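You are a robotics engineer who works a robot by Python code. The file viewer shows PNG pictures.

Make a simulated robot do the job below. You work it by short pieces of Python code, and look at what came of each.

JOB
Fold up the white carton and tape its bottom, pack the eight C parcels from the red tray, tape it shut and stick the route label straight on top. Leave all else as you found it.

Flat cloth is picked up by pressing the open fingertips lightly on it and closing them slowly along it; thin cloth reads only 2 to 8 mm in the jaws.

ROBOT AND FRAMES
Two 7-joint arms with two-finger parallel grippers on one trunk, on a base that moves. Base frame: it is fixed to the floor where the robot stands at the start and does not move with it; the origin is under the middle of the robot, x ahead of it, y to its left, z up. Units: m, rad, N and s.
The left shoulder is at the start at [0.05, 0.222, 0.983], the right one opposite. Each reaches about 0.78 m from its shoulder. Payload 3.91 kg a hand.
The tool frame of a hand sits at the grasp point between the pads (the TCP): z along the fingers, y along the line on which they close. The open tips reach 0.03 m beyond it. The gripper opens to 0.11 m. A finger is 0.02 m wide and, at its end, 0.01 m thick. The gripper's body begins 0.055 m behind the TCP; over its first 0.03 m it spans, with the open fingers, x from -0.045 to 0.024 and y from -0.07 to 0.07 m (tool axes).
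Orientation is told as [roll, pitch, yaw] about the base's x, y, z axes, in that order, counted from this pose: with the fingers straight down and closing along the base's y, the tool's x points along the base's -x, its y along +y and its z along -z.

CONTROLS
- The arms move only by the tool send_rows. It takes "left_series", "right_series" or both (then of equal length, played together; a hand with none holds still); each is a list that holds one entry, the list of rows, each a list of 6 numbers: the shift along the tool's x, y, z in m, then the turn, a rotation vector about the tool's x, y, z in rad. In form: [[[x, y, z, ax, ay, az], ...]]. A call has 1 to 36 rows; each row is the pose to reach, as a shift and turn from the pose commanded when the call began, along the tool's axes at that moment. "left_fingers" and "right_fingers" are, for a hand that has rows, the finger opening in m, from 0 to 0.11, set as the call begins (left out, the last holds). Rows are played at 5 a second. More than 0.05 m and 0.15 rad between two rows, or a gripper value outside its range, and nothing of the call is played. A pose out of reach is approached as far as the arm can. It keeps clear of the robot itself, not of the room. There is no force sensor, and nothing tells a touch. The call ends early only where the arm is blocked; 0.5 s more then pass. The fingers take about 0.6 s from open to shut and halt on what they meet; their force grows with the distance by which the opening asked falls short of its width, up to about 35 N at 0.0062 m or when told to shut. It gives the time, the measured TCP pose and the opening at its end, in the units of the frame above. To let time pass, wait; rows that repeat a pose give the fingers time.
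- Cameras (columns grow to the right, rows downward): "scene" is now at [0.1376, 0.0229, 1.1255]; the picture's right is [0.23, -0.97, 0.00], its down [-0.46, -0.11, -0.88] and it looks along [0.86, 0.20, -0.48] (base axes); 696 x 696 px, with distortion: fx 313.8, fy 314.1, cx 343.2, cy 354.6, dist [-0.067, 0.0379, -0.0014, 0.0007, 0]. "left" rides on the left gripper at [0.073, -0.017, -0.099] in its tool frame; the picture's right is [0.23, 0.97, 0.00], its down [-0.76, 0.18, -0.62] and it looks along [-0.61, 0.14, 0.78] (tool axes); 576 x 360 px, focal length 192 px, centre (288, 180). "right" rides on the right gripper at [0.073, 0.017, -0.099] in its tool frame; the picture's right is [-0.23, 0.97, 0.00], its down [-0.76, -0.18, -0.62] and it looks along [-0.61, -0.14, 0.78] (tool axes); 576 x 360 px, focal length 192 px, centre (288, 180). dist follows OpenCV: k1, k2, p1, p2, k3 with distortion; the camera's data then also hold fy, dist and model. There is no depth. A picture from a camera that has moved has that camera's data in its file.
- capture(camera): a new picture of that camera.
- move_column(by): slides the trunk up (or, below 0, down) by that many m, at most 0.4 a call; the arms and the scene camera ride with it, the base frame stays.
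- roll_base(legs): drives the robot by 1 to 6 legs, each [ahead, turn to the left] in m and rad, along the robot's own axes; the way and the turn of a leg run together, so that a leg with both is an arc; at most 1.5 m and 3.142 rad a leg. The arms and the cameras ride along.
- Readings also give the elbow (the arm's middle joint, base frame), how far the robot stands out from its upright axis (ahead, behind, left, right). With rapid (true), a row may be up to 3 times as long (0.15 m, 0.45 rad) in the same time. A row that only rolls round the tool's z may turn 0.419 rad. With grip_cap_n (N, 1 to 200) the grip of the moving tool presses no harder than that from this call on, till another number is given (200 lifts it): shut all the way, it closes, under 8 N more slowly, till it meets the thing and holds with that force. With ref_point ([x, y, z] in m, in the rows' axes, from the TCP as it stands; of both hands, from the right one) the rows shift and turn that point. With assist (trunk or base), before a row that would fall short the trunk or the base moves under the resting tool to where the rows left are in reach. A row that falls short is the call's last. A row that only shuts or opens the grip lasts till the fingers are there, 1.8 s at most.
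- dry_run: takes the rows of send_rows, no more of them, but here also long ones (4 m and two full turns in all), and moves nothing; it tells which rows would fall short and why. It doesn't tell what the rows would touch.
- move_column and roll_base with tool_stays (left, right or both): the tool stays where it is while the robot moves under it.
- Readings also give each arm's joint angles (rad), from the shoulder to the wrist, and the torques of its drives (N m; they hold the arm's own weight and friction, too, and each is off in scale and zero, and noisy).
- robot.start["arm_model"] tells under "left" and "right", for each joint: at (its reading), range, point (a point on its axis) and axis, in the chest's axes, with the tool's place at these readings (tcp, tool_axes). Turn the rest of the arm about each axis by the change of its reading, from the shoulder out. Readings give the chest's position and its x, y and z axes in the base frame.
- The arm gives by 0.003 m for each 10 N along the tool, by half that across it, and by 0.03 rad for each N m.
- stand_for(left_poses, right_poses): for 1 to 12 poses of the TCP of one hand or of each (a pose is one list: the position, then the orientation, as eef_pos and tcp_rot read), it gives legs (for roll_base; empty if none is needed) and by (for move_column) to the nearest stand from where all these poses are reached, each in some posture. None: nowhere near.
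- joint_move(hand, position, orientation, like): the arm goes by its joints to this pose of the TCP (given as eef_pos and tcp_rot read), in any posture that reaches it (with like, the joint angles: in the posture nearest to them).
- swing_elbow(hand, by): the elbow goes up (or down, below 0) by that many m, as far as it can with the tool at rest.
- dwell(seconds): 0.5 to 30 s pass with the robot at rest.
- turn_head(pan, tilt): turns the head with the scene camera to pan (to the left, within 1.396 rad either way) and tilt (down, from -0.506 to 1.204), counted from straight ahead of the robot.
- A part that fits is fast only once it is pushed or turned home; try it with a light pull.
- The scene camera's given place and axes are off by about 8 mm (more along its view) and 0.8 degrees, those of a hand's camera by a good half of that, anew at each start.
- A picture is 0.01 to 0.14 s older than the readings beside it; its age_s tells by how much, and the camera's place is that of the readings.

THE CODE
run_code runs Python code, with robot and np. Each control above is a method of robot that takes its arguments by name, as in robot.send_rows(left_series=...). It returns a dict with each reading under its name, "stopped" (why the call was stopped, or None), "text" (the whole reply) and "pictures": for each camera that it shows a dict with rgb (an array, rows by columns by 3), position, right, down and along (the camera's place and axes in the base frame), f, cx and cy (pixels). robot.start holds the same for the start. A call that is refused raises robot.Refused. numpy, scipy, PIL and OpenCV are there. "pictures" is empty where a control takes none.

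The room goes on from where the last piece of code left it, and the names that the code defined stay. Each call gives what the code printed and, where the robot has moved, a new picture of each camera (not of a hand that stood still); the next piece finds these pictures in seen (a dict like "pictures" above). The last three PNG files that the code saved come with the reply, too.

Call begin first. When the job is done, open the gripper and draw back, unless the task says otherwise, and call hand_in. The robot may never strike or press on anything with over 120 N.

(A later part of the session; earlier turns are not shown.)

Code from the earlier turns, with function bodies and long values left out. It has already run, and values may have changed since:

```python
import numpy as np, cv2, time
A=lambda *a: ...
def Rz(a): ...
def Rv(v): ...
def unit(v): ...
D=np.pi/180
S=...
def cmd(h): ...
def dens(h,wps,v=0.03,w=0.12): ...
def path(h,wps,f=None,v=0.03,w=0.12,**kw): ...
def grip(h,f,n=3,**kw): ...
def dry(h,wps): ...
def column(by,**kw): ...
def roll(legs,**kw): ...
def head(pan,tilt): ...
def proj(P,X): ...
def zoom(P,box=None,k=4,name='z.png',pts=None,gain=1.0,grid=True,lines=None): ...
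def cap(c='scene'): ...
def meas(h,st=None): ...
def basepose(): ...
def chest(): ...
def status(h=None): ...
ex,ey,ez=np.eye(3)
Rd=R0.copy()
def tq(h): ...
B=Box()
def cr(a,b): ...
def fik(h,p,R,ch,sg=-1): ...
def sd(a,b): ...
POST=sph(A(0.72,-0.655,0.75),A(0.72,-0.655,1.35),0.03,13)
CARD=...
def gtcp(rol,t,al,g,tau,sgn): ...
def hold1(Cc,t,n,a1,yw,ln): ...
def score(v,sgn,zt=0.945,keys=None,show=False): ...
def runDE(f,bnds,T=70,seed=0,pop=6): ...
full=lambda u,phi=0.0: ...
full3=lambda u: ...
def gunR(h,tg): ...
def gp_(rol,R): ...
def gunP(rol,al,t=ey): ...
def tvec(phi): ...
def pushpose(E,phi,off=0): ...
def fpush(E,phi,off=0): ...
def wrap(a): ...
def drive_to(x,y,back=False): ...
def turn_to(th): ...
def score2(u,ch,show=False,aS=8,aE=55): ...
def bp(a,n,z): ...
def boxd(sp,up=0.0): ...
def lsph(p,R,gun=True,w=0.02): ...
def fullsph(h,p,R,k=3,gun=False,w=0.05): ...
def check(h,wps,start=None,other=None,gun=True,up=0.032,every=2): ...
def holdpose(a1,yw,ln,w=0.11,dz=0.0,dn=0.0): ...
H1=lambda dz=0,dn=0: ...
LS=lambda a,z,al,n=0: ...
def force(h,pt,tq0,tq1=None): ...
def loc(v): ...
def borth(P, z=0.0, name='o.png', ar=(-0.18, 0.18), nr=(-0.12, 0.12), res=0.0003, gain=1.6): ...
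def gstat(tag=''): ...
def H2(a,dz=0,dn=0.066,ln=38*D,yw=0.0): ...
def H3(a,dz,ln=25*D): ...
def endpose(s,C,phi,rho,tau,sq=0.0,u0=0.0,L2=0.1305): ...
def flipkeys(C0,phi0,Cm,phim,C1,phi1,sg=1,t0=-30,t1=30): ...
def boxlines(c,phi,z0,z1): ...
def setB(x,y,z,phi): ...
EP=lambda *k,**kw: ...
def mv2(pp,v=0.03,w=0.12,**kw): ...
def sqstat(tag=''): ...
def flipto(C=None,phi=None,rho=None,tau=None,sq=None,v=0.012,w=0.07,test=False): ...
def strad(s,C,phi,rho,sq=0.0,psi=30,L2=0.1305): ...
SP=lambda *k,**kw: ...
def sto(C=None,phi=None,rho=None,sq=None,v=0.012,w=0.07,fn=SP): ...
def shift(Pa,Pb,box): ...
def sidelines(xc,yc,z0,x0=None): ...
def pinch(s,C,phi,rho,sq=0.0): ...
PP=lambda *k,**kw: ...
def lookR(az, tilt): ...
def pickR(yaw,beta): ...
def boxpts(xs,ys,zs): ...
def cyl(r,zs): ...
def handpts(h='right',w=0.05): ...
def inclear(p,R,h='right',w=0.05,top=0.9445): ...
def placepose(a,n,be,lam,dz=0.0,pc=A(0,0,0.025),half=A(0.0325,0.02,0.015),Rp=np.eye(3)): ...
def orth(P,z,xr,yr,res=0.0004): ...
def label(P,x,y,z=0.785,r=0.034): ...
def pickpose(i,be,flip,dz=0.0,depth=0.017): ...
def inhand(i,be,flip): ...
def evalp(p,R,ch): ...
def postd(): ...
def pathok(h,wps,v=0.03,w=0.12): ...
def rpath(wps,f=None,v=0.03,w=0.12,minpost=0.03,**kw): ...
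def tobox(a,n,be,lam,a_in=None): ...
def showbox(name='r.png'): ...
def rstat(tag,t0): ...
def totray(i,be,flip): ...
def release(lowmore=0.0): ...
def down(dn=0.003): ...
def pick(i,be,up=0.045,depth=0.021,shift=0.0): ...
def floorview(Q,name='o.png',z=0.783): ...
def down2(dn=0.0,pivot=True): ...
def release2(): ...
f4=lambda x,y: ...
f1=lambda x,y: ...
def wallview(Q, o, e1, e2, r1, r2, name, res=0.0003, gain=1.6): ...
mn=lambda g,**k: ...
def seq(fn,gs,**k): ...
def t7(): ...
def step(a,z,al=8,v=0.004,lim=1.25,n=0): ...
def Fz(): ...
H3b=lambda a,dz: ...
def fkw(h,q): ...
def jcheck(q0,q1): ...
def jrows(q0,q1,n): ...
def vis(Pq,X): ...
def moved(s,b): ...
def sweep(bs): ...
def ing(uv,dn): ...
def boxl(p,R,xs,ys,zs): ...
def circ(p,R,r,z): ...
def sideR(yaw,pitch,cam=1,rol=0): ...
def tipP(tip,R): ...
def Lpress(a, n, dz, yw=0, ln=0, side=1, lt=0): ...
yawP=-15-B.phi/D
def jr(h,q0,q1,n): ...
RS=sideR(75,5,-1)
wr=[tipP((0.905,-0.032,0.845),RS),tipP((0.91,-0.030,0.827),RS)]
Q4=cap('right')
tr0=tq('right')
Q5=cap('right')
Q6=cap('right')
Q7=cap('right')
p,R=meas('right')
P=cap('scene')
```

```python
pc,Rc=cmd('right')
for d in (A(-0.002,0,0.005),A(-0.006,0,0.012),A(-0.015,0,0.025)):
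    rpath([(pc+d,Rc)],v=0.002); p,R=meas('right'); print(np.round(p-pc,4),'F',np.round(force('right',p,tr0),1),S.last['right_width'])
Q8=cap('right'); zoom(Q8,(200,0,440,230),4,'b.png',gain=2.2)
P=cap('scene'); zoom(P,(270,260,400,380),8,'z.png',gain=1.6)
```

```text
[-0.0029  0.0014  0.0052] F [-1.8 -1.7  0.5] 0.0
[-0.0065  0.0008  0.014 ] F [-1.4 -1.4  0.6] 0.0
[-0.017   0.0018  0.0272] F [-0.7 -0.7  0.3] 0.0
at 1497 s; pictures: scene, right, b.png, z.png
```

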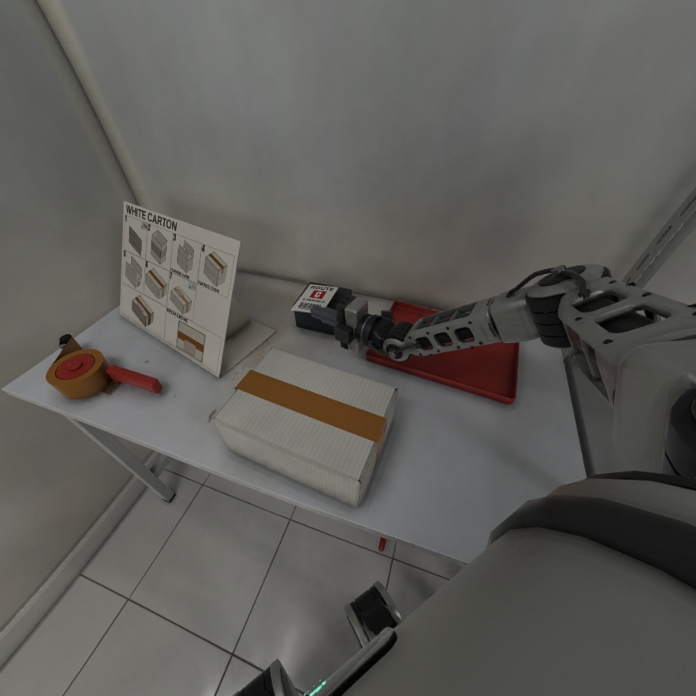

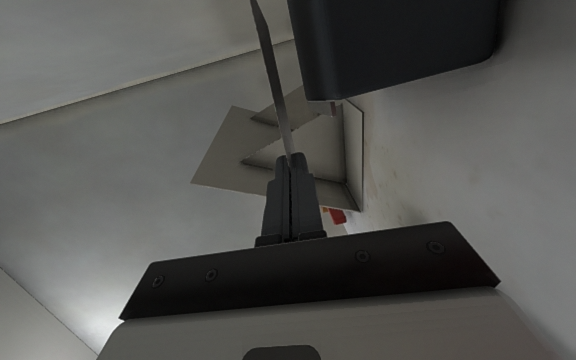

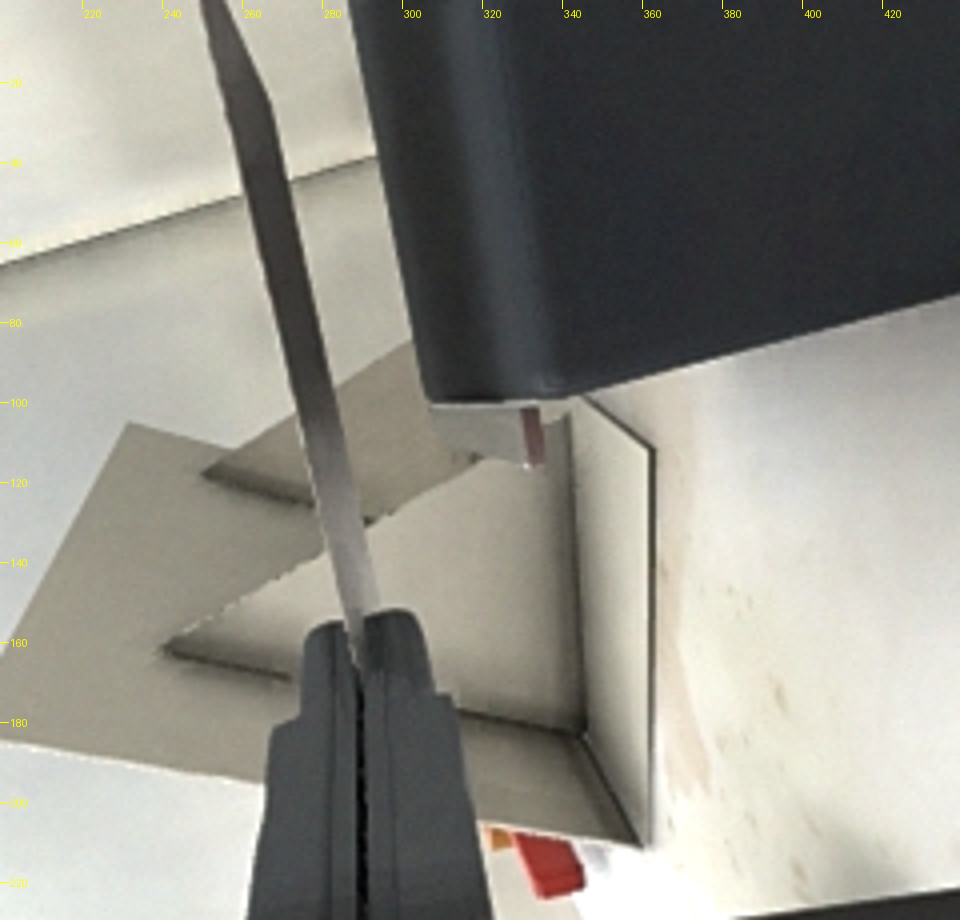

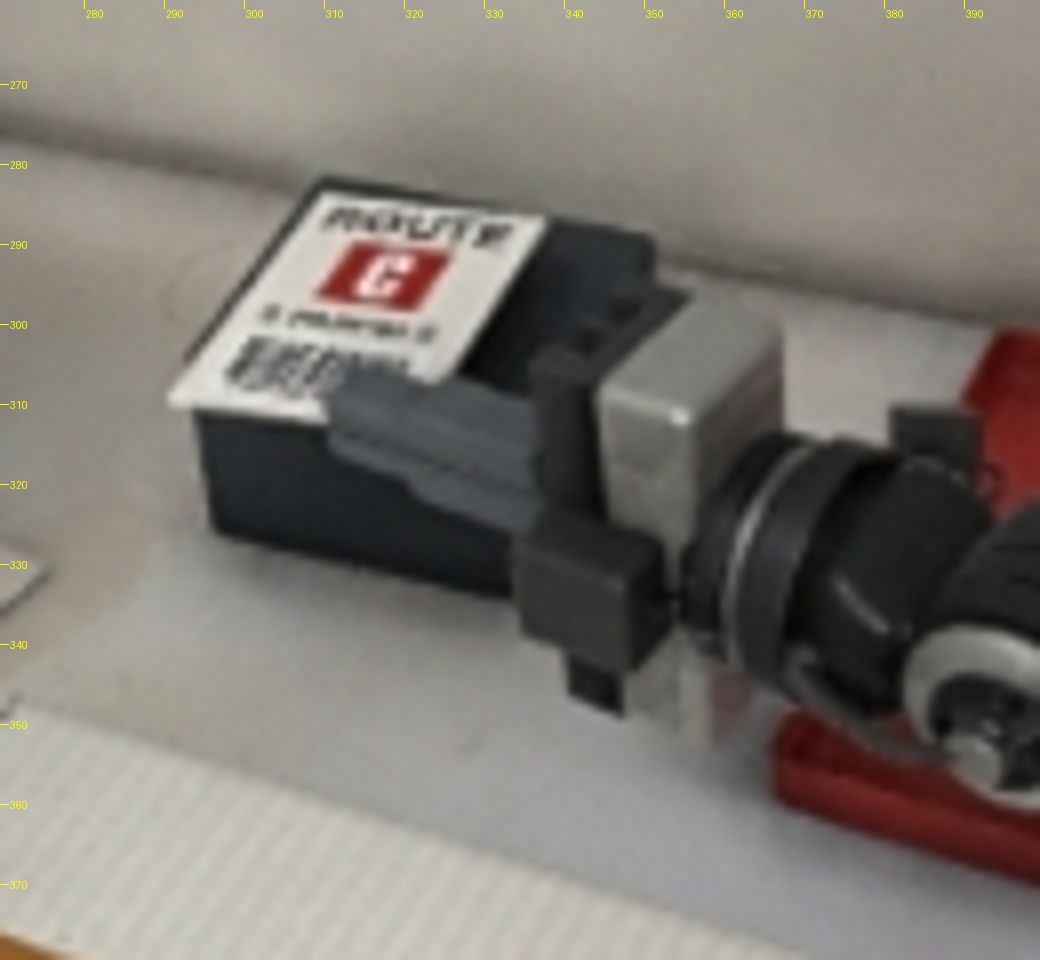

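```python
pg=A(0.9359,-0.0554,0.8298); Rg=RS
LAB=np.array([Rg.T@(A(x,y,0.827)-pg) for x,y in((0.935,-0.052),(0.935,0.0235),(1.0495,0.0235),(1.0495,-0.052))]); LAB[:,1]=0; print(np.round(LAB,4))
def labw(pose=None):
    p,R=pose or meas('right'); return p+LAB@R.T
b=basepose(); pcar=A(b[0],b[1],1.03)+Rz(b[2])@A(0.50,-0.07,0); Rcar=sideR(b[2]/D+14,3,-1)
wr=[tipP((0.91,-0.04,0.93),RS),tipP((0.86,-0.04,1.0),sideR(72,3,-1)),(pcar,Rcar)]
o=check('right',wr,gun=False,up=0.0); print(np.round(o[:,0],2)); print(pathok('right',wr))
for w_ in wr:
    L=labw(w_); q,m,el,Sh=fik('right',*w_,chest()); print(np.round(w_[0],3),'card %.3f'%sd(np.c_[L,np.zeros(4)],CARD),np.round(q[4],2),np.round(q[5],2))
```

```text
[[-0.0017  0.      0.0033]
 [-0.0213  0.      0.0759]
 [ 0.0893  0.      0.1055]
 [ 0.1088  0.      0.0328]]
right 13 min margin,other,box,card,post [0.363 0.29  0.053 0.126 0.055] at [12 12  0  9  5]
[0.79 0.93 0.95 0.83 0.71 0.6  0.54 0.48 0.44 0.4  0.38 0.36 0.36]
0.043
[ 0.902 -0.069  0.933] card 0.129 [ 0.76  1.07 -1.19  1.56 -1.75 -0.26  1.39] [ 1.14  1.09 -1.72  1.56 -1.53 -0.45  1.35]
[ 0.851 -0.068  1.002] card 0.099 [ 0.88  1.18 -1.26  1.91 -0.8  -0.39  0.49] [ 1.43  1.17 -1.93  1.91 -0.93 -0.56  0.8 ]
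[0.687 0.006 1.03 ] card 0.057 [ 1.31  0.7  -1.76  2.15 -0.37 -1.26  0.17] [ 1.58  0.63 -2.06  2.15 -0.31 -1.33  0.4 ]
at 1497 s; pictures: none, as the robot has not moved
```

```python
column(1.22-chest()[0][2])
pcar=A(b[0],b[1],1.08)+Rz(b[2])@A(0.49,-0.07,0)
wr=[tipP((0.90,-0.03,0.98),RS),tipP((0.84,-0.02,1.05),sideR(72,3,-1)),(pcar,Rcar)]
o=check('right',wr,gun=False,up=0.0); print(pathok('right',wr))
rpath(wr,v=0.02,w=0.06); status(); print(postd())
sl=fullsph('left',*cmd('left'),k=3,gun=False,w=0.02)[0]; sr=np.vstack([fullsph('right',*cmd('right'),k=4,gun=False,w=0.02)[0],np.c_[labw(),np.full(4,0.005)]]); b0=np.array(basepose())
b1=b0+A(-0.08*np.cos(b0[2]),-0.08*np.sin(b0[2]),0); th=np.arctan2(0.12-b1[1],0.14-b1[0])
def sweep2(bs):
    for b in bs:
        l=moved(sl,b); r_=moved(sr,b)
        print(np.round(b,2),'L ymax %.2f low %.2f card %.2f | R ymax %.2f card %.2f post %.2f low %.2f'%((l[:,1]+l[:,3]).max(),(l[:,2]-l[:,3]).min(),sd(l,CARD),(r_[:,1]+r_[:,3]).max(),sd(r_,CARD),sd(r_,POST),(r_[:,2]-r_[:,3]).min()))
sweep2([b1,A(b1[0],b1[1],th)]+[A(0.14,0.12,t) for t in np.linspace(th,-0.5,9)])
```

```text
right 13 min margin,other,box,card,post [0.345 0.289 0.08  0.126 0.074] at [12 12  0  8  4]
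0.055
left p [0.2913 0.1434 1.0273] z [-0.  0. -1.] y [-0.77  0.64  0.  ] w 0.0 err mm [ 1.8 -0.4  0.3] deg [0. 0. 0.] 
   q [1.618, 1.34, -1.621, 2.117, 1.576, -1.56, 0.775] elb [0.005 0.094 1.223] tq [6.79, -0.58, 6.18, 0.17, 0.14, 0.06, 0.05]
right p [ 0.6809 -0.0028  1.0827] z [ 0.43  0.9  -0.05] y [-0.02 -0.05 -1.  ] w 0.0 err mm [ 0.3 -0.9  2.7] deg [-0.2  0.   0.2] 
   q [1.34, 0.698, -1.803, 2.18, -0.37, -1.292, 0.194] elb [ 0.794 -0.369  1.161] tq [13.83, 0.18, 3.87, 1.19, -1.14, -0.16, 0.01]
t 1501.8 base [ 0.3124 -0.3328  0.874 ] chest z 1.2172
0.226
[ 0.26 -0.39  0.87] L ymax 0.15 low 0.99 card 0.54 | R ymax 0.02 card 0.15 post 0.12 low 1.01
[ 0.26 -0.39  1.8 ] L ymax -0.07 low 0.99 card 0.91 | R ymax 0.24 card 0.27 post 0.44 low 1.01
[0.14 0.12 1.8 ] L ymax 0.44 low 0.99 card 1.01 | R ymax 0.75 card 0.42 post 0.96 low 1.01
[0.14 0.12 1.51] L ymax 0.54 low 0.99 card 0.96 | R ymax 0.73 card 0.31 post 0.87 low 1.01
[0.14 0.12 1.23] L ymax 0.61 low 0.99 card 0.87 | R ymax 0.66 card 0.23 post 0.77 low 1.01
[0.14 0.12 0.94] L ymax 0.65 low 0.99 card 0.76 | R ymax 0.56 card 0.19 post 0.67 low 1.01
[0.14 0.12 0.65] L ymax 0.66 low 0.99 card 0.64 | R ymax 0.44 card 0.20 post 0.55 low 1.01
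[0.14 0.12 0.36] L ymax 0.69 low 0.99 card 0.52 | R ymax 0.29 card 0.11 post 0.45 low 1.01
[0.14 0.12 0.08] L ymax 0.69 low 0.99 card 0.41 | R ymax 0.14 card 0.12 post 0.40 low 1.01
[ 0.14  0.12 -0.21] L ymax 0.64 low 0.99 card 0.30 | R ymax -0.00 card 0.22 post 0.42 low 1.01
[ 0.14  0.12 -0.5 ] L ymax 0.55 low 0.99 card 0.23 | R ymax -0.08 card 0.37 post 0.35 low 1.01
at 1502 s; pictures: scene, right, left
```

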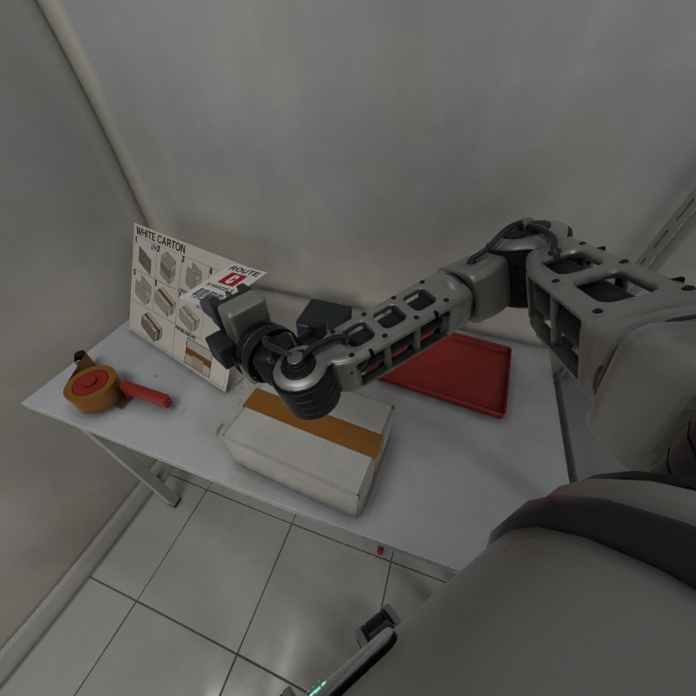

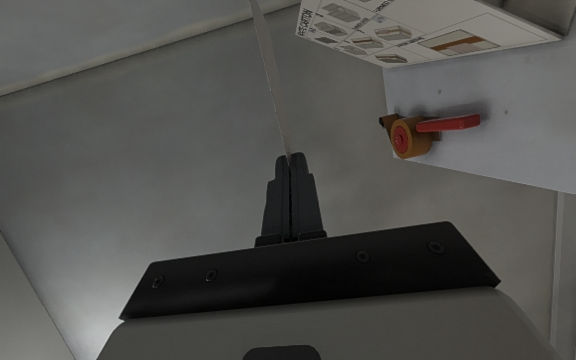

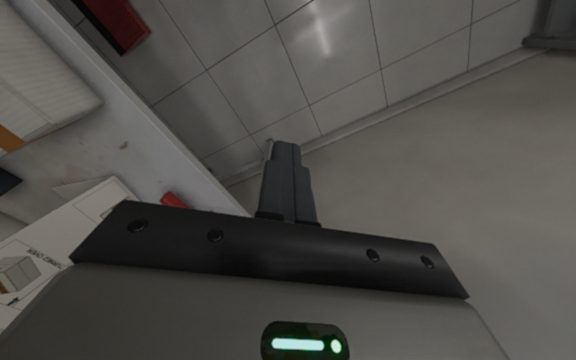

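```python
th=np.arctan2(-0.08-b1[1],0.19-b1[0]); h2=np.arctan2(-0.08-0.06,0.19-0.135)
sweep2([A(b1[0],b1[1],th)]+[A(0.19,-0.08,t) for t in np.linspace(th,h2,14)]+[A(0.135,0.06,t) for t in np.linspace(h2,-0.42,4)])
roll([[-0.08,0]]); drive_to(0.19,-0.08); turn_to(0.0); head(-1.1,0.6); status()
```

```text
[ 0.26 -0.39  1.79] L ymax -0.07 low 0.99 card 0.90 | R ymax 0.24 card 0.26 post 0.44 low 1.01
[ 0.19 -0.08  1.79] L ymax 0.24 low 0.99 card 0.94 | R ymax 0.55 card 0.32 post 0.76 low 1.01
[ 0.19 -0.08  1.56] L ymax 0.33 low 0.99 card 0.88 | R ymax 0.54 card 0.24 post 0.68 low 1.01
[ 0.19 -0.08  1.33] L ymax 0.39 low 0.99 card 0.81 | R ymax 0.49 card 0.18 post 0.60 low 1.01
[ 0.19 -0.08  1.1 ] L ymax 0.43 low 0.99 card 0.73 | R ymax 0.41 card 0.19 post 0.52 low 1.01
[ 0.19 -0.08  0.87] L ymax 0.46 low 0.99 card 0.64 | R ymax 0.33 card 0.20 post 0.44 low 1.01
[ 0.19 -0.08  0.64] L ymax 0.46 low 0.99 card 0.54 | R ymax 0.23 card 0.11 post 0.34 low 1.01
[ 0.19 -0.08  0.41] L ymax 0.49 low 0.99 card 0.45 | R ymax 0.12 card 0.09 post 0.26 low 1.01
[ 0.19 -0.08  0.18] L ymax 0.50 low 0.99 card 0.35 | R ymax -0.00 card 0.16 post 0.21 low 1.01
[ 0.19 -0.08 -0.05] L ymax 0.47 low 0.99 card 0.27 | R ymax -0.13 card 0.27 post 0.23 low 1.01
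[ 0.19 -0.08 -0.28] L ymax 0.42 low 0.99 card 0.19 | R ymax -0.22 card 0.39 post 0.23 low 1.01
[ 0.19 -0.08 -0.51] L ymax 0.35 low 0.99 card 0.16 | R ymax -0.28 card 0.52 post 0.14 low 1.01
[ 0.19 -0.08 -0.74] L ymax 0.26 low 0.99 card 0.19 | R ymax -0.32 card 0.62 post 0.14 low 1.01
[ 0.19 -0.08 -0.97] L ymax 0.15 low 0.99 card 0.15 | R ymax -0.33 card 0.71 post 0.22 low 1.01
[ 0.19 -0.08 -1.2 ] L ymax 0.04 low 0.99 card 0.17 | R ymax -0.29 card 0.77 post 0.32 low 1.01
[ 0.14  0.06 -1.2 ] L ymax 0.18 low 0.99 card 0.17 | R ymax -0.15 card 0.74 post 0.42 low 1.01
[ 0.14  0.06 -0.94] L ymax 0.31 low 0.99 card 0.22 | R ymax -0.19 card 0.64 post 0.32 low 1.01
[ 0.14  0.06 -0.68] L ymax 0.42 low 0.99 card 0.19 | R ymax -0.17 card 0.51 post 0.26 low 1.01
[ 0.14  0.06 -0.42] L ymax 0.52 low 0.99 card 0.24 | R ymax -0.12 card 0.37 post 0.32 low 1.01
at [ 0.1936 -0.0801  1.769 ]
at [ 0.195  -0.0792 -0.006 ]
left p [0.5503 0.2392 1.028 ] z [ 0.  0. -1.] y [0.01 1.   0.  ] w 0.0 err mm [-0.3  0.5  0. ] deg [0. 0. 0.] 
   q [1.614, 1.34, -1.62, 2.117, 1.576, -1.562, 0.777] elb [0.331 0.432 1.221] tq [7.65, -0.98, 6.05, -0.04, 0.17, -0.01, 0.07]
right p [ 0.6865 -0.153   1.0825] z [ 0.97  0.24 -0.06] y [-0.05 -0.01 -1.  ] w 0.0 err mm [0.1 0.4 0.1] deg [0. 0. 0.] 
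   q [1.335, 0.7, -1.799, 2.18, -0.374, -1.288, 0.192] elb [ 0.471 -0.478  1.157] tq [14.4, 0.39, 3.77, 1.18, -1.03, -0.11, 0.02]
t 1514.2 base [ 0.195  -0.0792 -0.006 ] chest z 1.2181
at 1514 s; pictures: scene, right, left
```

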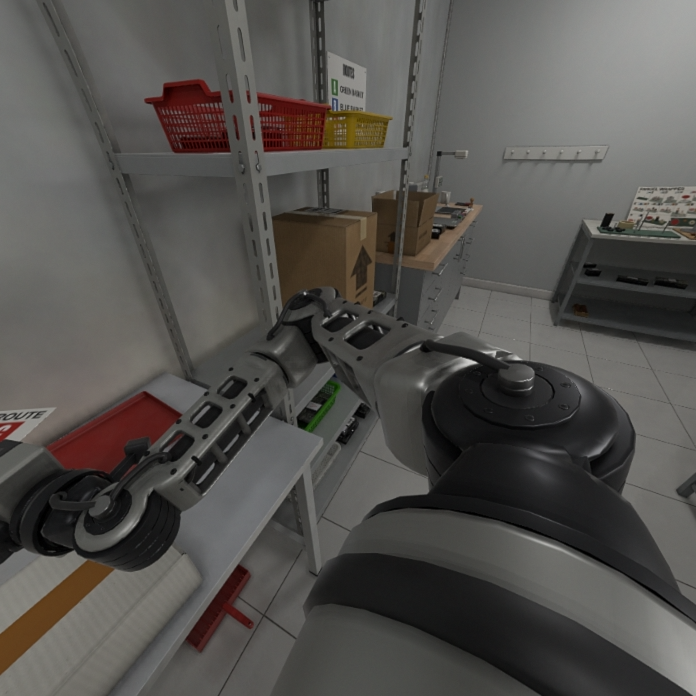

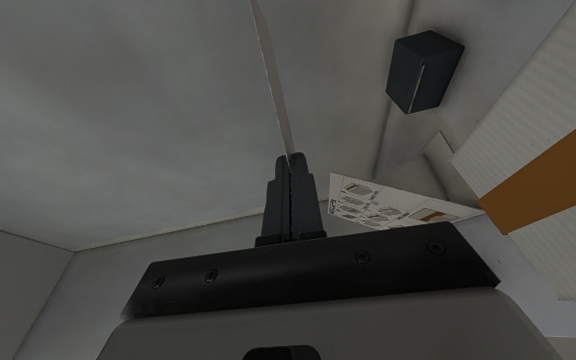

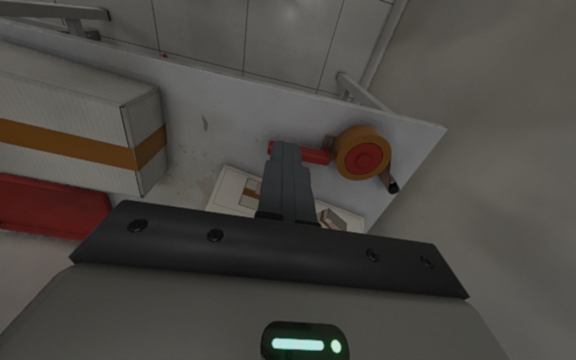

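```python
head(0.0,0.8); drive_to(0.13,0.065,back=True); turn_to(-0.42); head(0.05,0.85); column(1.16-chest()[0][2]); status()
ch=chest()
RP=tipP(bp(0.047,-0.058,0.014),sideR(yawP,12,-1))
q,m,el,Sh=fik('right',*RP,ch); print(np.round(q[2:],2),np.round(m,2))
for side in(1,-1):
    LP=Lpress(-0.005,-0.016,0.0,0,0,side); q,m,el,Sh=fik('left',*LP,ch); print(side,np.round(q[4],2),np.round(m,2))
print(np.round([loc(x-B.c) for x in labw(RP)],4))
```

```text
at [ 0.1254  0.0636 -1.134 ]
at [ 0.1299  0.061  -0.417 ]
left p [0.5837 0.2076 0.9715] z [ 0.  0. -1.] y [0.41 0.91 0.  ] w 0.0 err mm [0. 0. 0.] deg [0. 0. 0.] 
   q [1.583, 1.34, -1.593, 2.117, 1.567, -1.56, 0.775] elb [0.46  0.467 1.164] tq [6.9, -0.47, 5.73, -0.03, 0.03, 0.06, 0.05]
right p [ 0.5492 -0.2062  1.0256] z [ 0.98 -0.17 -0.06] y [-0.05  0.01 -1.  ] w 0.0 err mm [0. 0. 0.] deg [0. 0. 0.] 
   q [1.326, 0.7, -1.799, 2.176, -0.382, -1.286, 0.194] elb [ 0.222 -0.418  1.101] tq [13.88, 0.12, 3.62, 1.02, -1.14, -0.06, 0.08]
t 1525.9 base [ 0.1299  0.061  -0.417 ] chest z 1.1642
[[ 0.82  0.02 -1.61  1.47 -0.55 -1.42  0.08]
 [ 0.99 -0.01 -1.81  1.47 -0.37 -1.5   0.24]
 [ 1.15 -0.06 -2.    1.47 -0.19 -1.55  0.41]
 [ 1.31 -0.15 -2.18  1.47  0.   -1.57  0.59]] [0.36 0.41 0.42 0.4  0.34 0.25]
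1 [ 1.42  0.09 -1.62  0.81  1.51 -1.43 -2.08] [0.24 0.3  0.38 0.46 0.46 0.46]
-1 [ 1.42  0.09 -1.62  0.81  1.51 -1.43  1.06] [0.24 0.3  0.38 0.46 0.46 0.46]
[[ 0.0555 -0.0828  0.0196]
 [ 0.0559 -0.0091  0.0044]
 [-0.0584 -0.0098 -0.0017]
 [-0.0589 -0.0835  0.0134]]
at 1526 s; pictures: scene, right, left
```

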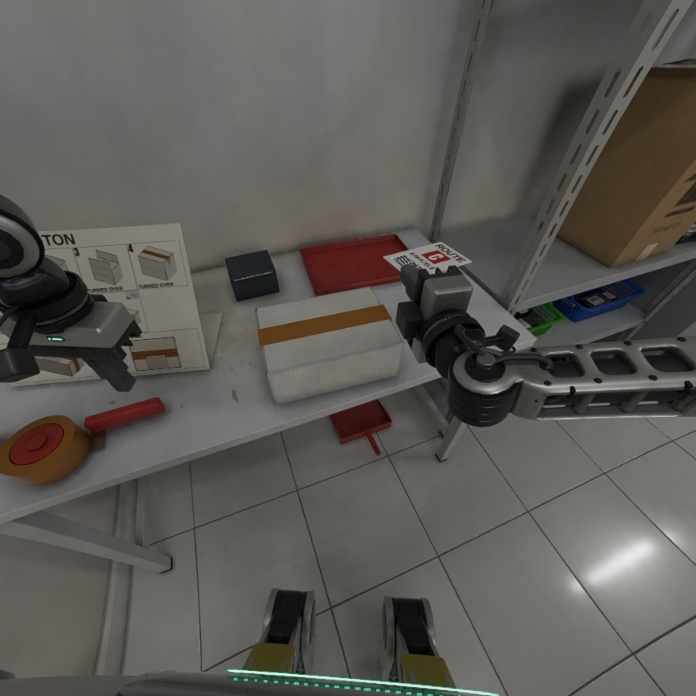

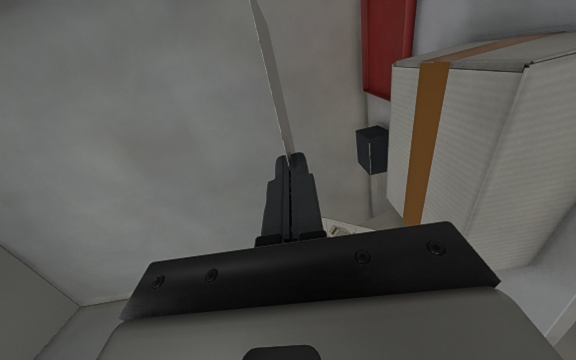

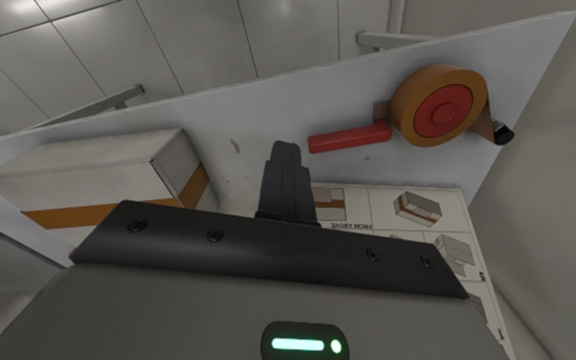

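```python
def labpose(a,nfar,dz,tilt=17,yw=0.0,rol=0.0):
    # middle of the label's far long edge at (a,nfar,dz)
    u=unit(LAB[3]-LAB[0]); v=unit(LAB[1]-LAB[0]); v=unit(v-u*(u@v)); Mt=np.column_stack([u,v,cr(u,v)])
    U=-B.t; V=B.n*np.cos(tilt*D)-ez*np.sin(tilt*D); Mw=Rz(yw*D)@Rv(B.n*rol*D)@np.column_stack([U,V,cr(U,V)]); R=Mw@Mt.T
    return bp(a,nfar,dz)-R@((LAB[1]+LAB[2])/2),R
RP=labpose(0,-0.008,0.02); print(np.round([loc(x-B.c) for x in labw(RP)],4),np.round(RP[1],2))
wr=[labpose(-0.03,-0.02,0.09,10),RP]; o=check('right',wr,gun=False,up=0.0)
rpath(wr,v=0.015,w=0.05); status('right')
wl=[(A(0.62,0.10,1.03),Rz(-15*D)@Rd),Lpress(-0.005,0.0,0.10,0,0,-1)]; o=check('left',wl,gun=False,up=0.0); print(np.round(o[:,1],3))
if o[:,1:4].min()>0.025 and 'every' in dry('left',wl)['text']: path('left',wl,f=0.06,v=0.02,w=0.08)
PL=cap('left'); borth(PL,-0.0025,'o.png',nr=(-0.13,0.11)); status('left')
```

```text
[[ 0.0571 -0.0799  0.042 ]
 [ 0.0572 -0.008   0.02  ]
 [-0.0572 -0.008   0.02  ]
 [-0.0574 -0.0799  0.042 ]] [[-0.33 -0.29  0.9 ]
 [-0.94  0.03 -0.34]
 [ 0.08 -0.96 -0.28]]
right 8 min margin,other,box,card,post [ 0.347  0.137 -0.021  0.234  0.431] at [4 7 7 7 2]
right p [ 0.6109 -0.0538  0.9012] z [ 0.89 -0.34 -0.29] y [-0.3   0.03 -0.95] w 0.0 err mm [ 1.  -0.5  1.6] deg [-0.   0.3 -0.3] 
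   q [1.075, -0.012, -1.763, 1.534, -0.211, -1.536, 0.096] elb [ 0.328 -0.245  1.014] tq [15.59, -3.7, 3.67, 1.8, -0.95, -0.18, -0.04]
t 1529.2 base [ 0.1299  0.061  -0.417 ] chest z 1.1593
left 13 min margin,other,box,card,post [0.134 0.01  0.098 0.174 0.426] at [ 4  9 12  7 12]
[0.131 0.12  0.113 0.103 0.091 0.072 0.059 0.042 0.025 0.01  0.015 0.02  0.039]
left p [0.5838 0.2078 0.9711] z [ 0.  0. -1.] y [0.41 0.91 0.  ] w 0.0 err mm [ 0.1  0.2 -0.4] deg [0. 0. 0.] 
   q [1.588, 1.34, -1.588, 2.117, 1.573, -1.569, 0.775] elb [0.459 0.468 1.162] tq [7.21, -0.72, 6.08, 0.07, 0.18, 0.04, 0.07]
t 1529.2 base [ 0.1299  0.061  -0.417 ] chest z 1.1593
at 1529 s; pictures: scene, right, o.png
```

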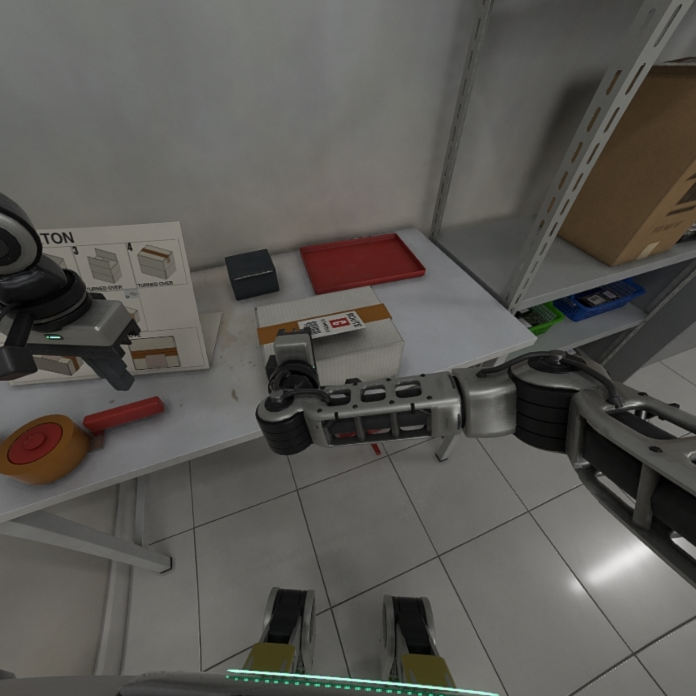

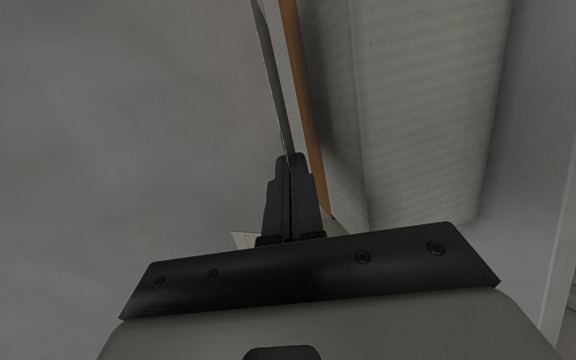

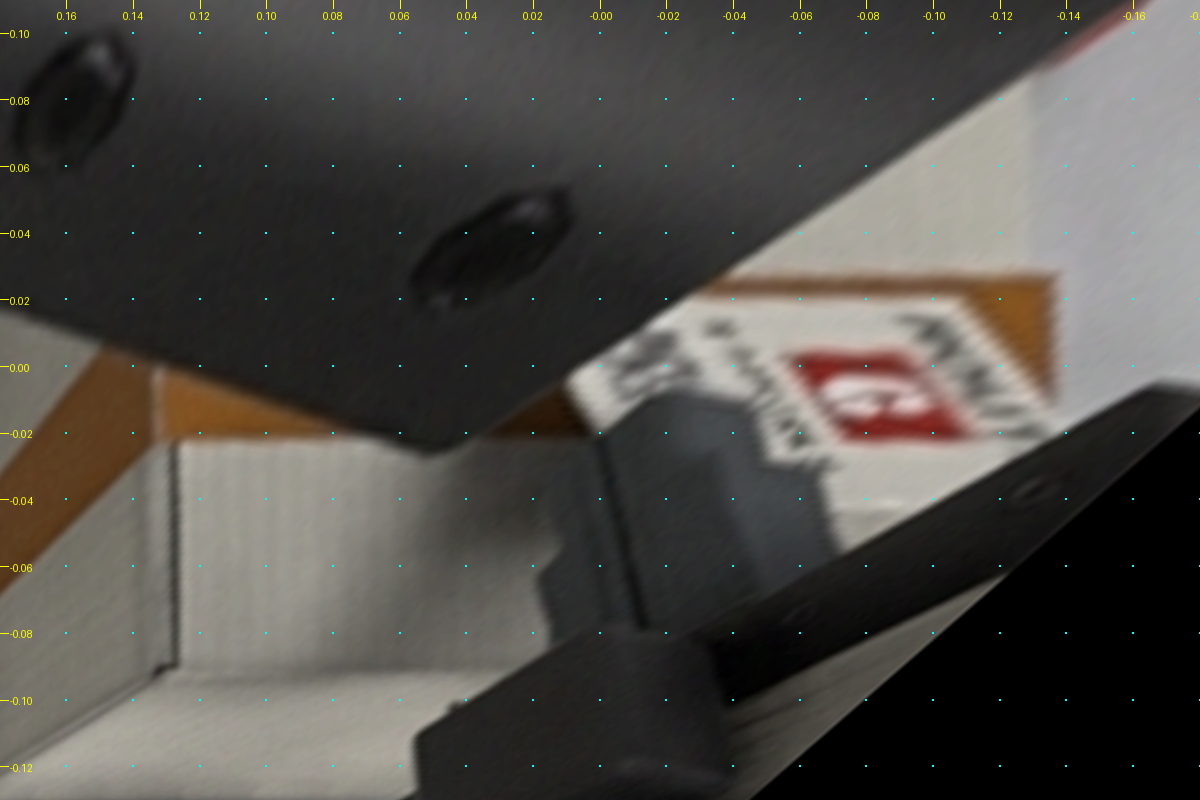

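```python
def chk2(h,wps,w=0.06,wo=0.0):
    o='right' if h=='left' else 'left'; so=fullsph(o,*cmd(o),k=3,w=wo)[0]; out=[]
    for p,R in dens(h,wps,0.02,0.1):
        s_,m,q=fullsph(h,p,R,k=4,w=w); out.append((m,sd(s_,so),boxd(s_,0),sd(s_,CARD)))
    out=np.array(out); print(h,'margin,other,box,card',np.round(out.min(0),3),out.argmin(0),len(out)); return out
wl=[(A(0.64,0.10,1.05),Rz(-15*D)@Rd),Lpress(0.02,0.02,0.13,0,0,-1),Lpress(-0.005,0.0,0.11,0,0,-1)]; o=chk2('left',wl)
if o[:,1:4].min()>0.03 and 'every' in dry('left',wl)['text']: path('left',wl,f=0.06,v=0.02,w=0.08)
PL=cap('left'); zoom(PL,(120,0,480,230),3.2,'z.png',gain=1.6,lines=[list(labw())+[labw()[0]]]+boxlines(B.c,B.phi,0.854,0.854)); status()
```

```text
left margin,other,box,card [0.311 0.075 0.108 0.156] [ 7 10 20 11] 21
every row is in reach
left p [ 0.6881 -0.1223  0.9949] z [-0.    0.01 -1.  ] y [0.09 1.   0.01] w 0.0598 err mm [ 0.5 -0.5 -1.6] deg [0.5 0.1 0.1] 
   q [1.606, 0.065, -1.555, 0.726, 1.578, -1.616, 0.993] elb [0.535 0.122 1.176] tq [16.23, -0.37, 4.67, -0.09, 0.2, 0.0, 0.01]
right p [ 0.6108 -0.0538  0.9017] z [ 0.9  -0.34 -0.29] y [-0.3   0.02 -0.95] w 0.0 err mm [ 0.9 -0.5  2.1] deg [-0.1  0.3 -0. ] 
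   q [1.072, -0.012, -1.766, 1.531, -0.215, -1.532, 0.099] elb [ 0.328 -0.244  1.013] tq [15.22, -2.79, 3.44, 1.61, -1.06, -0.09, 0.03]
t 1533.9 base [ 0.1299  0.061  -0.417 ] chest z 1.1634
at 1534 s; pictures: scene, left, z.png
```

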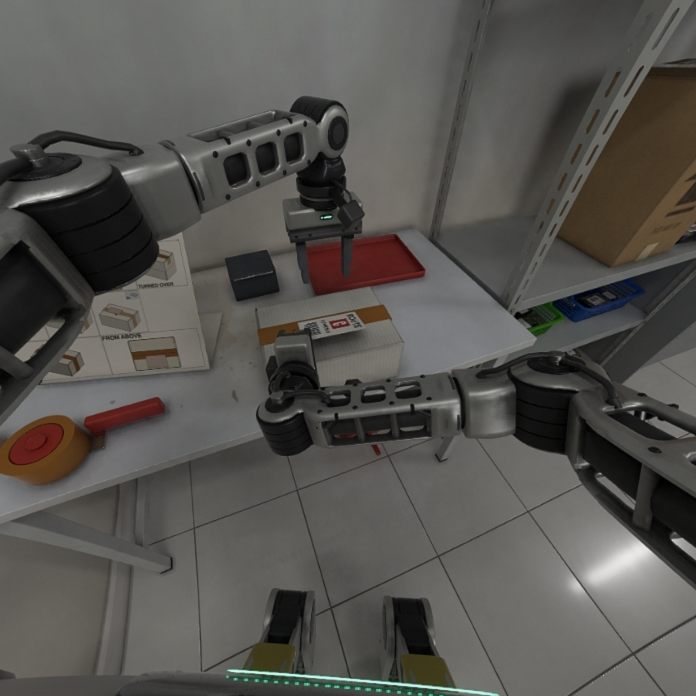

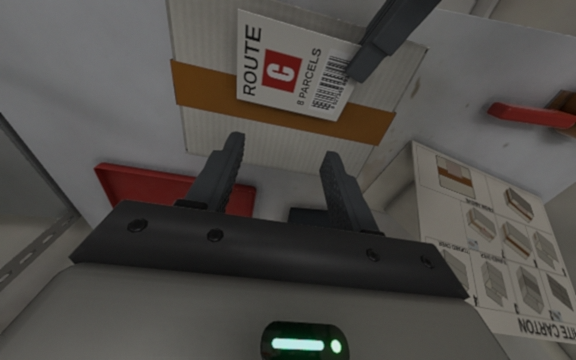

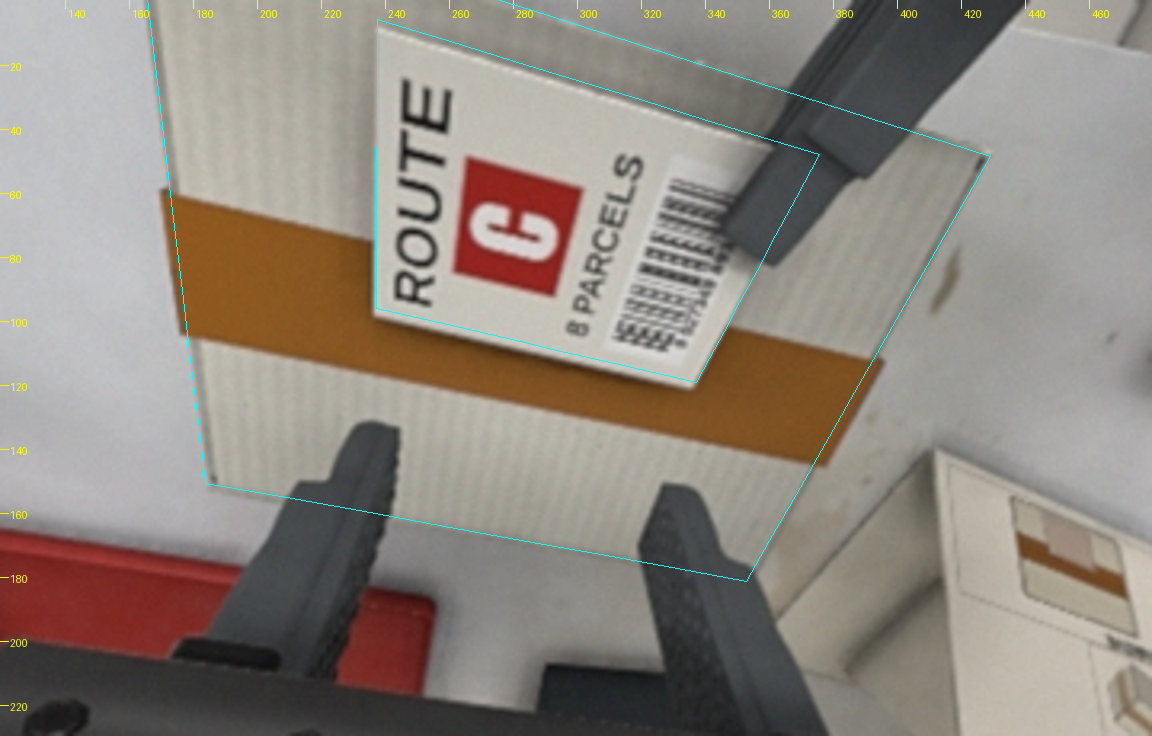

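```python
def edgefit(P,p0,p1,z,half=0.004,N=25):
    # fit an edge between box-axes points p0,p1 (a,n) at height z; returns points (a,n)
    g=cv2.GaussianBlur(P['rgb'].astype('float32'),(0,0),0.7); p0=np.array(p0);p1=np.array(p1); d=unit(p1-p0); nr=A(-d[1],d[0]); out=[]
    ss=np.linspace(-half,half,41)
    for s in np.linspace(0,1,N):
        c=p0+(p1-p0)*s; X=np.array([bp(*(c+nr*k),z) for k in ss]); uv=np.array(proj(P,X),dtype='float32')
        v_=cv2.remap(g,uv[None,:,0],uv[None,:,1],cv2.INTER_CUBIC)[0]; gr=np.linalg.norm(np.gradient(v_,axis=0),axis=1); w=np.maximum(gr-0.5*gr.max(),0); out.append(c+nr*(w@ss/w.sum()))
    out=np.array(out); k=0 if abs(d[0])>0.7 else 1; co=np.polyfit(out[:,k],out[:,1-k],1); return round(co[1]+co[0]*out[:,k].mean(),4),round(np.degrees(np.arctan(co[0])),2)
zl=loc(labw()[1]-B.c)[2]; print(np.round([loc(x-B.c) for x in labw()],4))
print('tape far edge',edgefit(PL,(-0.12,0.025),(0.12,0.025),-0.002,0.006))
print('tape near L/R',edgefit(PL,(0.085,-0.023),(0.125,-0.023),-0.002,0.006),edgefit(PL,(-0.125,-0.023),(-0.075,-0.023),-0.002,0.006))
print('tape ends',edgefit(PL,(0.135,-0.018),(0.135,0.018),-0.002,0.006),edgefit(PL,(-0.135,-0.018),(-0.135,0.018),-0.002,0.006))
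print('label far edge',edgefit(PL,(-0.05,-0.005),(0.05,-0.005),zl,0.005))
borth(PL,zl,'o.png',ar=(-0.1,0.1),nr=(-0.1,0.05),res=0.0002)
```

```text
[[ 0.0567 -0.079   0.0441]
 [ 0.0568 -0.0072  0.0217]
 [-0.0577 -0.0072  0.022 ]
 [-0.0578 -0.0791  0.0444]]
tape far edge (np.float64(0.0252), np.float64(-0.6))
tape near L/R (np.float64(-0.0234), np.float64(-0.55)) (np.float64(-0.0212), np.float64(-0.64))
tape ends (np.float64(0.136), np.float64(0.75)) (np.float64(-0.1335), np.float64(0.61))
label far edge (np.float64(-0.0045), np.float64(-0.0))
at 1534 s; pictures: o.png
```

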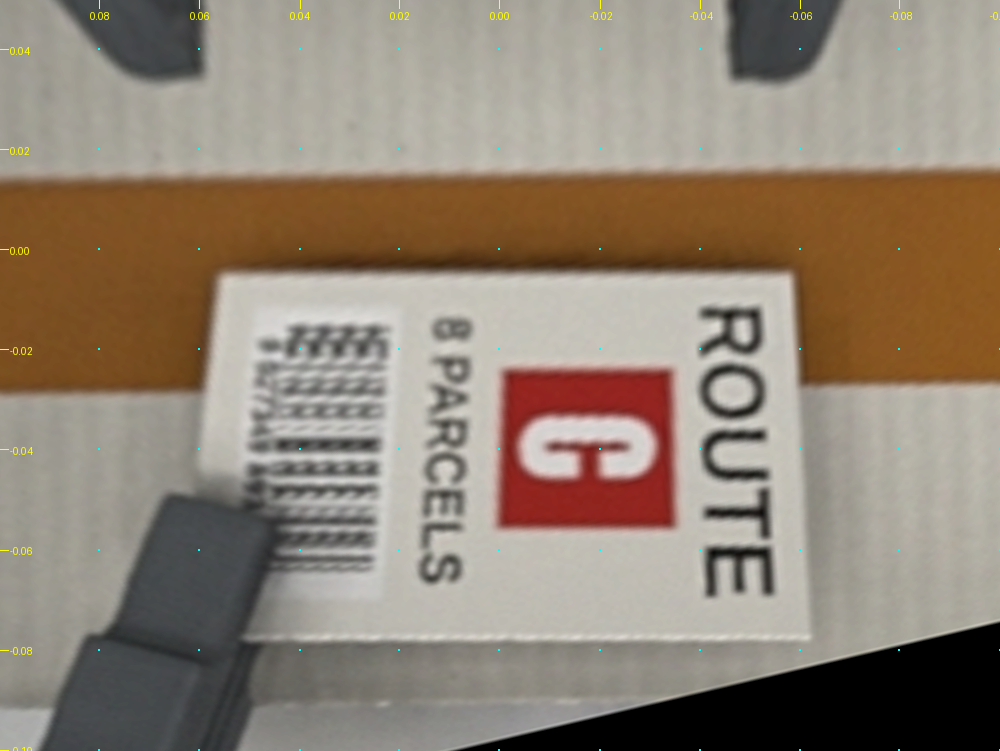

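```python
c_=B.c+0.0012*B.t+0.0014*B.n; setB(c_[0],c_[1],0.8565,0.0795)
LA=lambda dz,tilt=17: labpose(0.0012,-0.0115,dz,tilt)
rpath([LA(0.008)],v=0.003,w=0.02); tr0=tq('right')
def lstat(tag):
    L=labw(); p,R=meas('right'); print(tag,'far edge',np.round(loc(L[1]-B.c),4),np.round(loc(L[2]-B.c),4),'F',np.round(loc(force('right',(L[1]+L[2])/2,tr0)),1),'dtq',np.round((tq('right')-tr0)[4:],2))
lstat('free')
for dz in(0.003,0.0,-0.0015,-0.003,-0.0045):
    rpath([LA(dz)],v=0.0015); lstat(dz)
    L=labw(); 
    if loc(force('right',(L[1]+L[2])/2,tr0))[2]>1.5: break
PL=cap('left'); borth(PL,-0.002,'o.png',ar=(-0.15,0.15),nr=(-0.11,0.05),res=0.00025); PR=cap('right'); zoom(PR,(220,0,400,240),4,'r.png',gain=2.0)
```

```text
free far edge [ 0.0572 -0.0119  0.0085] [-0.0572 -0.0124  0.0089] F [ 0.  0. -0.] dtq [0. 0. 0.]
0.003 far edge [ 0.0596 -0.0125  0.0012] [-0.0549 -0.013   0.0015] F [ 0.1  0.3 -0.2] dtq [ 0.07 -0.07 -0.05]
0.0 far edge [ 0.0585 -0.0127 -0.0009] [-0.056  -0.0132 -0.0005] F [-0.3  0.2  0. ] dtq [-0.02  0.01  0.02]
-0.0015 far edge [ 0.0596 -0.0119 -0.0008] [-0.0549 -0.0128 -0.0009] F [-0.1  0.7  0.8] dtq [0.27 0.   0.  ]
-0.003 far edge [ 0.0598 -0.0118 -0.0009] [-0.0547 -0.0124 -0.0005] F [-0.2  0.6  1.3] dtq [ 0.42  0.07 -0.03]
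-0.0045 far edge [ 0.0592 -0.0123 -0.0022] [-0.0552 -0.0131 -0.002 ] F [-0.1  0.8  2.3] dtq [ 0.74  0.13 -0.04]
at 1539 s; pictures: scene, right, o.png, r.png
```

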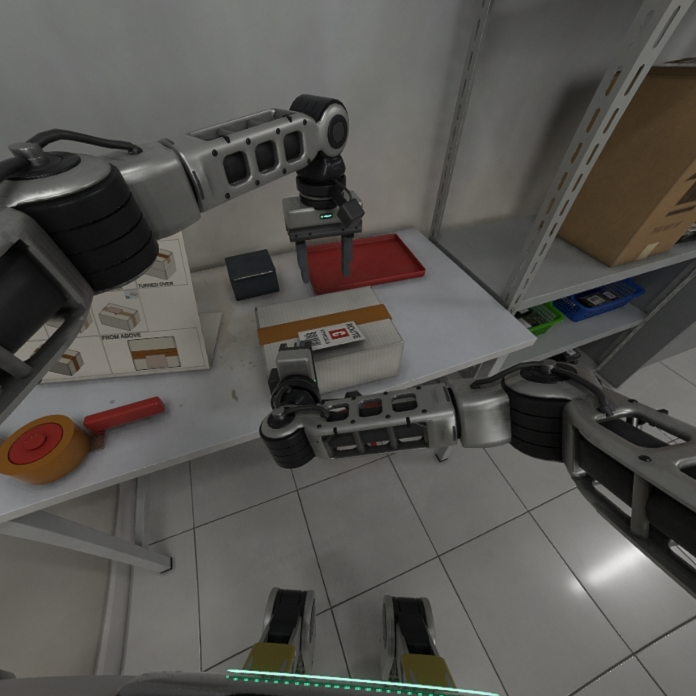

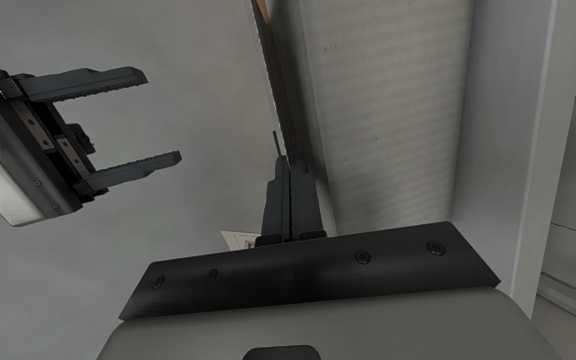

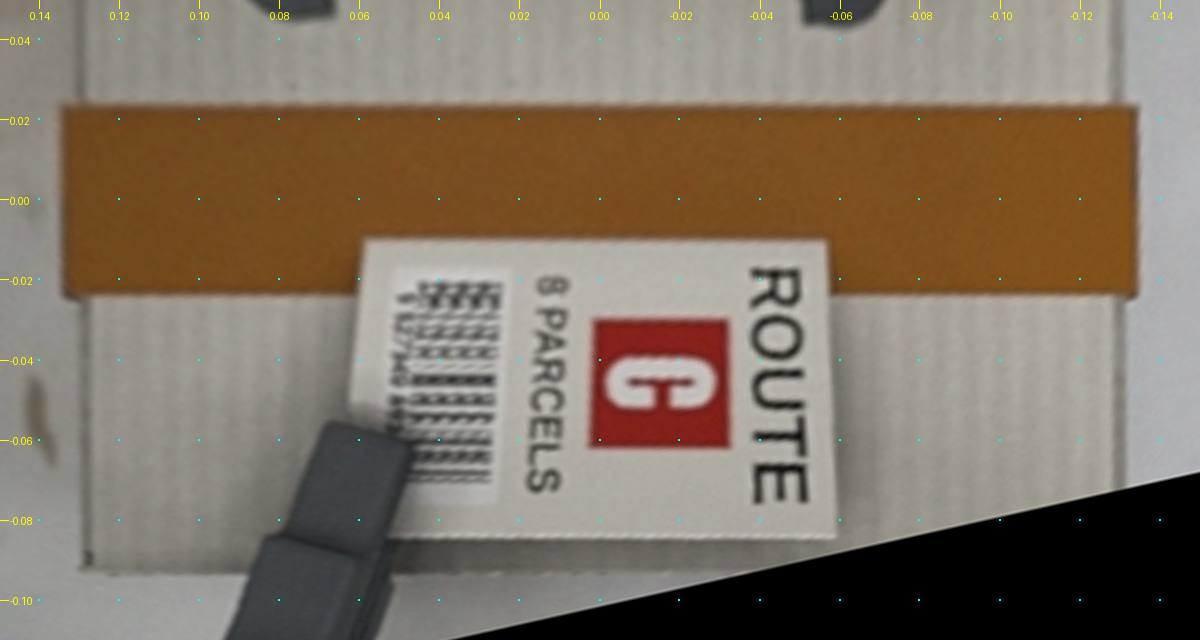

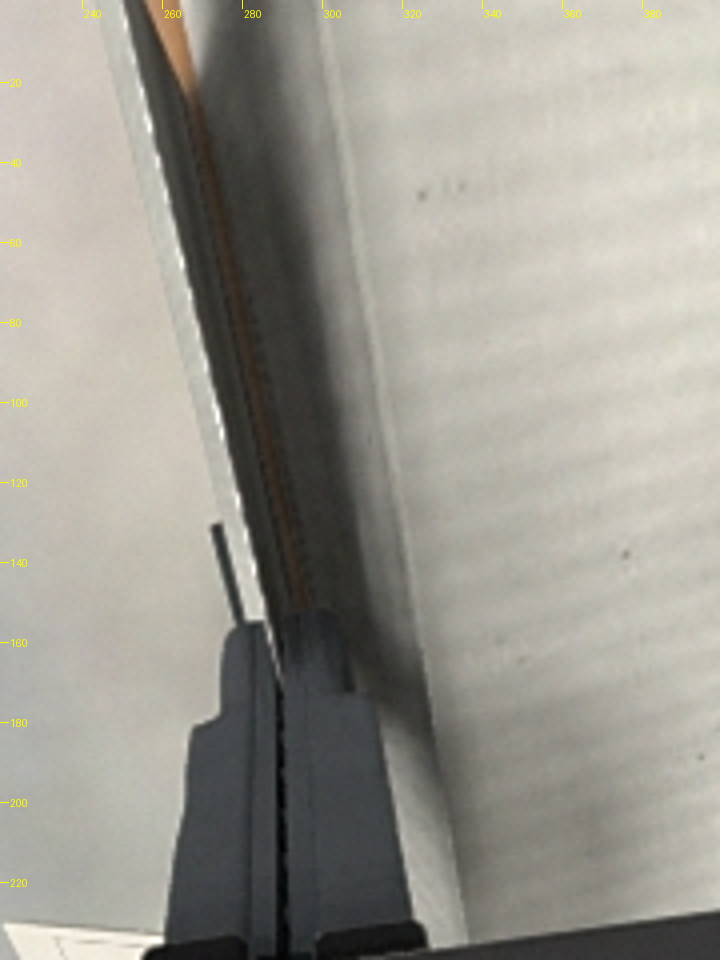

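```python
rpath([LA(0.001)],v=0.002); lstat('up')
LA=lambda dz,tilt=17: labpose(0.0005,-0.0085,dz,tilt)
rpath([LA(0.001)],v=0.0015); lstat('shift'); rpath([LA(-0.0018)],v=0.0015); lstat('down')
LH=lambda dz,n=-0.003: Lpress(-0.008,n,dz,0,0,-1)
wl=[LH(0.012)]; o=chk2('left',wl+[LH(0.0)])
if o[:,1].min()>0.012 and 'every' in dry('left',wl)['text']: path('left',wl,f=0.06,v=0.01,w=0.05)
PL=cap('left'); zoom(PL,(100,0,480,230),3,'z.png',gain=1.6); status()
```

```text
up far edge [ 0.059  -0.0119  0.0002] [-0.0555 -0.0116  0.    ] F [ 0.   0.1 -0.2] dtq [ 0.16 -0.01 -0.09]
shift far edge [ 0.0602 -0.0092  0.0009] [-0.0542 -0.0089  0.0007] F [-0.1  0.6 -0.2] dtq [ 0.05 -0.08 -0.03]
down far edge [ 0.059  -0.0101 -0.0019] [-0.0555 -0.0097 -0.002 ] F [-0.3  0.9  0.2] dtq [ 0.09 -0.04  0.02]
left margin,other,box,card [ 0.316  0.041 -0.002  0.2  ] [5 4 5 5] 6
every row is in reach
left p [ 0.6852 -0.1227  0.8974] z [-0.  0. -1.] y [0.08 1.   0.  ] w 0.0598 err mm [-0.6  0.7 -1.1] deg [ 0.2  0.2 -0.1] 
   q [1.429, 0.042, -1.59, 0.682, 1.499, -1.449, 0.986] elb [0.531 0.115 1.121] tq [16.06, -0.16, 4.09, 0.65, 0.12, 0.08, 0.11]
right p [ 0.6089 -0.0509  0.8788] z [ 0.9  -0.33 -0.28] y [-0.29  0.02 -0.96] w 0.0 err mm [-1.5  1.6  1. ] deg [-0.1  0.1  0.1] 
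   q [1.04, -0.023, -1.817, 1.475, -0.25, -1.492, 0.157] elb [ 0.322 -0.24   1.013] tq [14.17, -3.25, 3.1, 1.59, -0.72, 0.08, 0.0]
t 1543.4 base [ 0.1299  0.061  -0.417 ] chest z 1.1666
at 1543 s; pictures: scene, left, z.png
```

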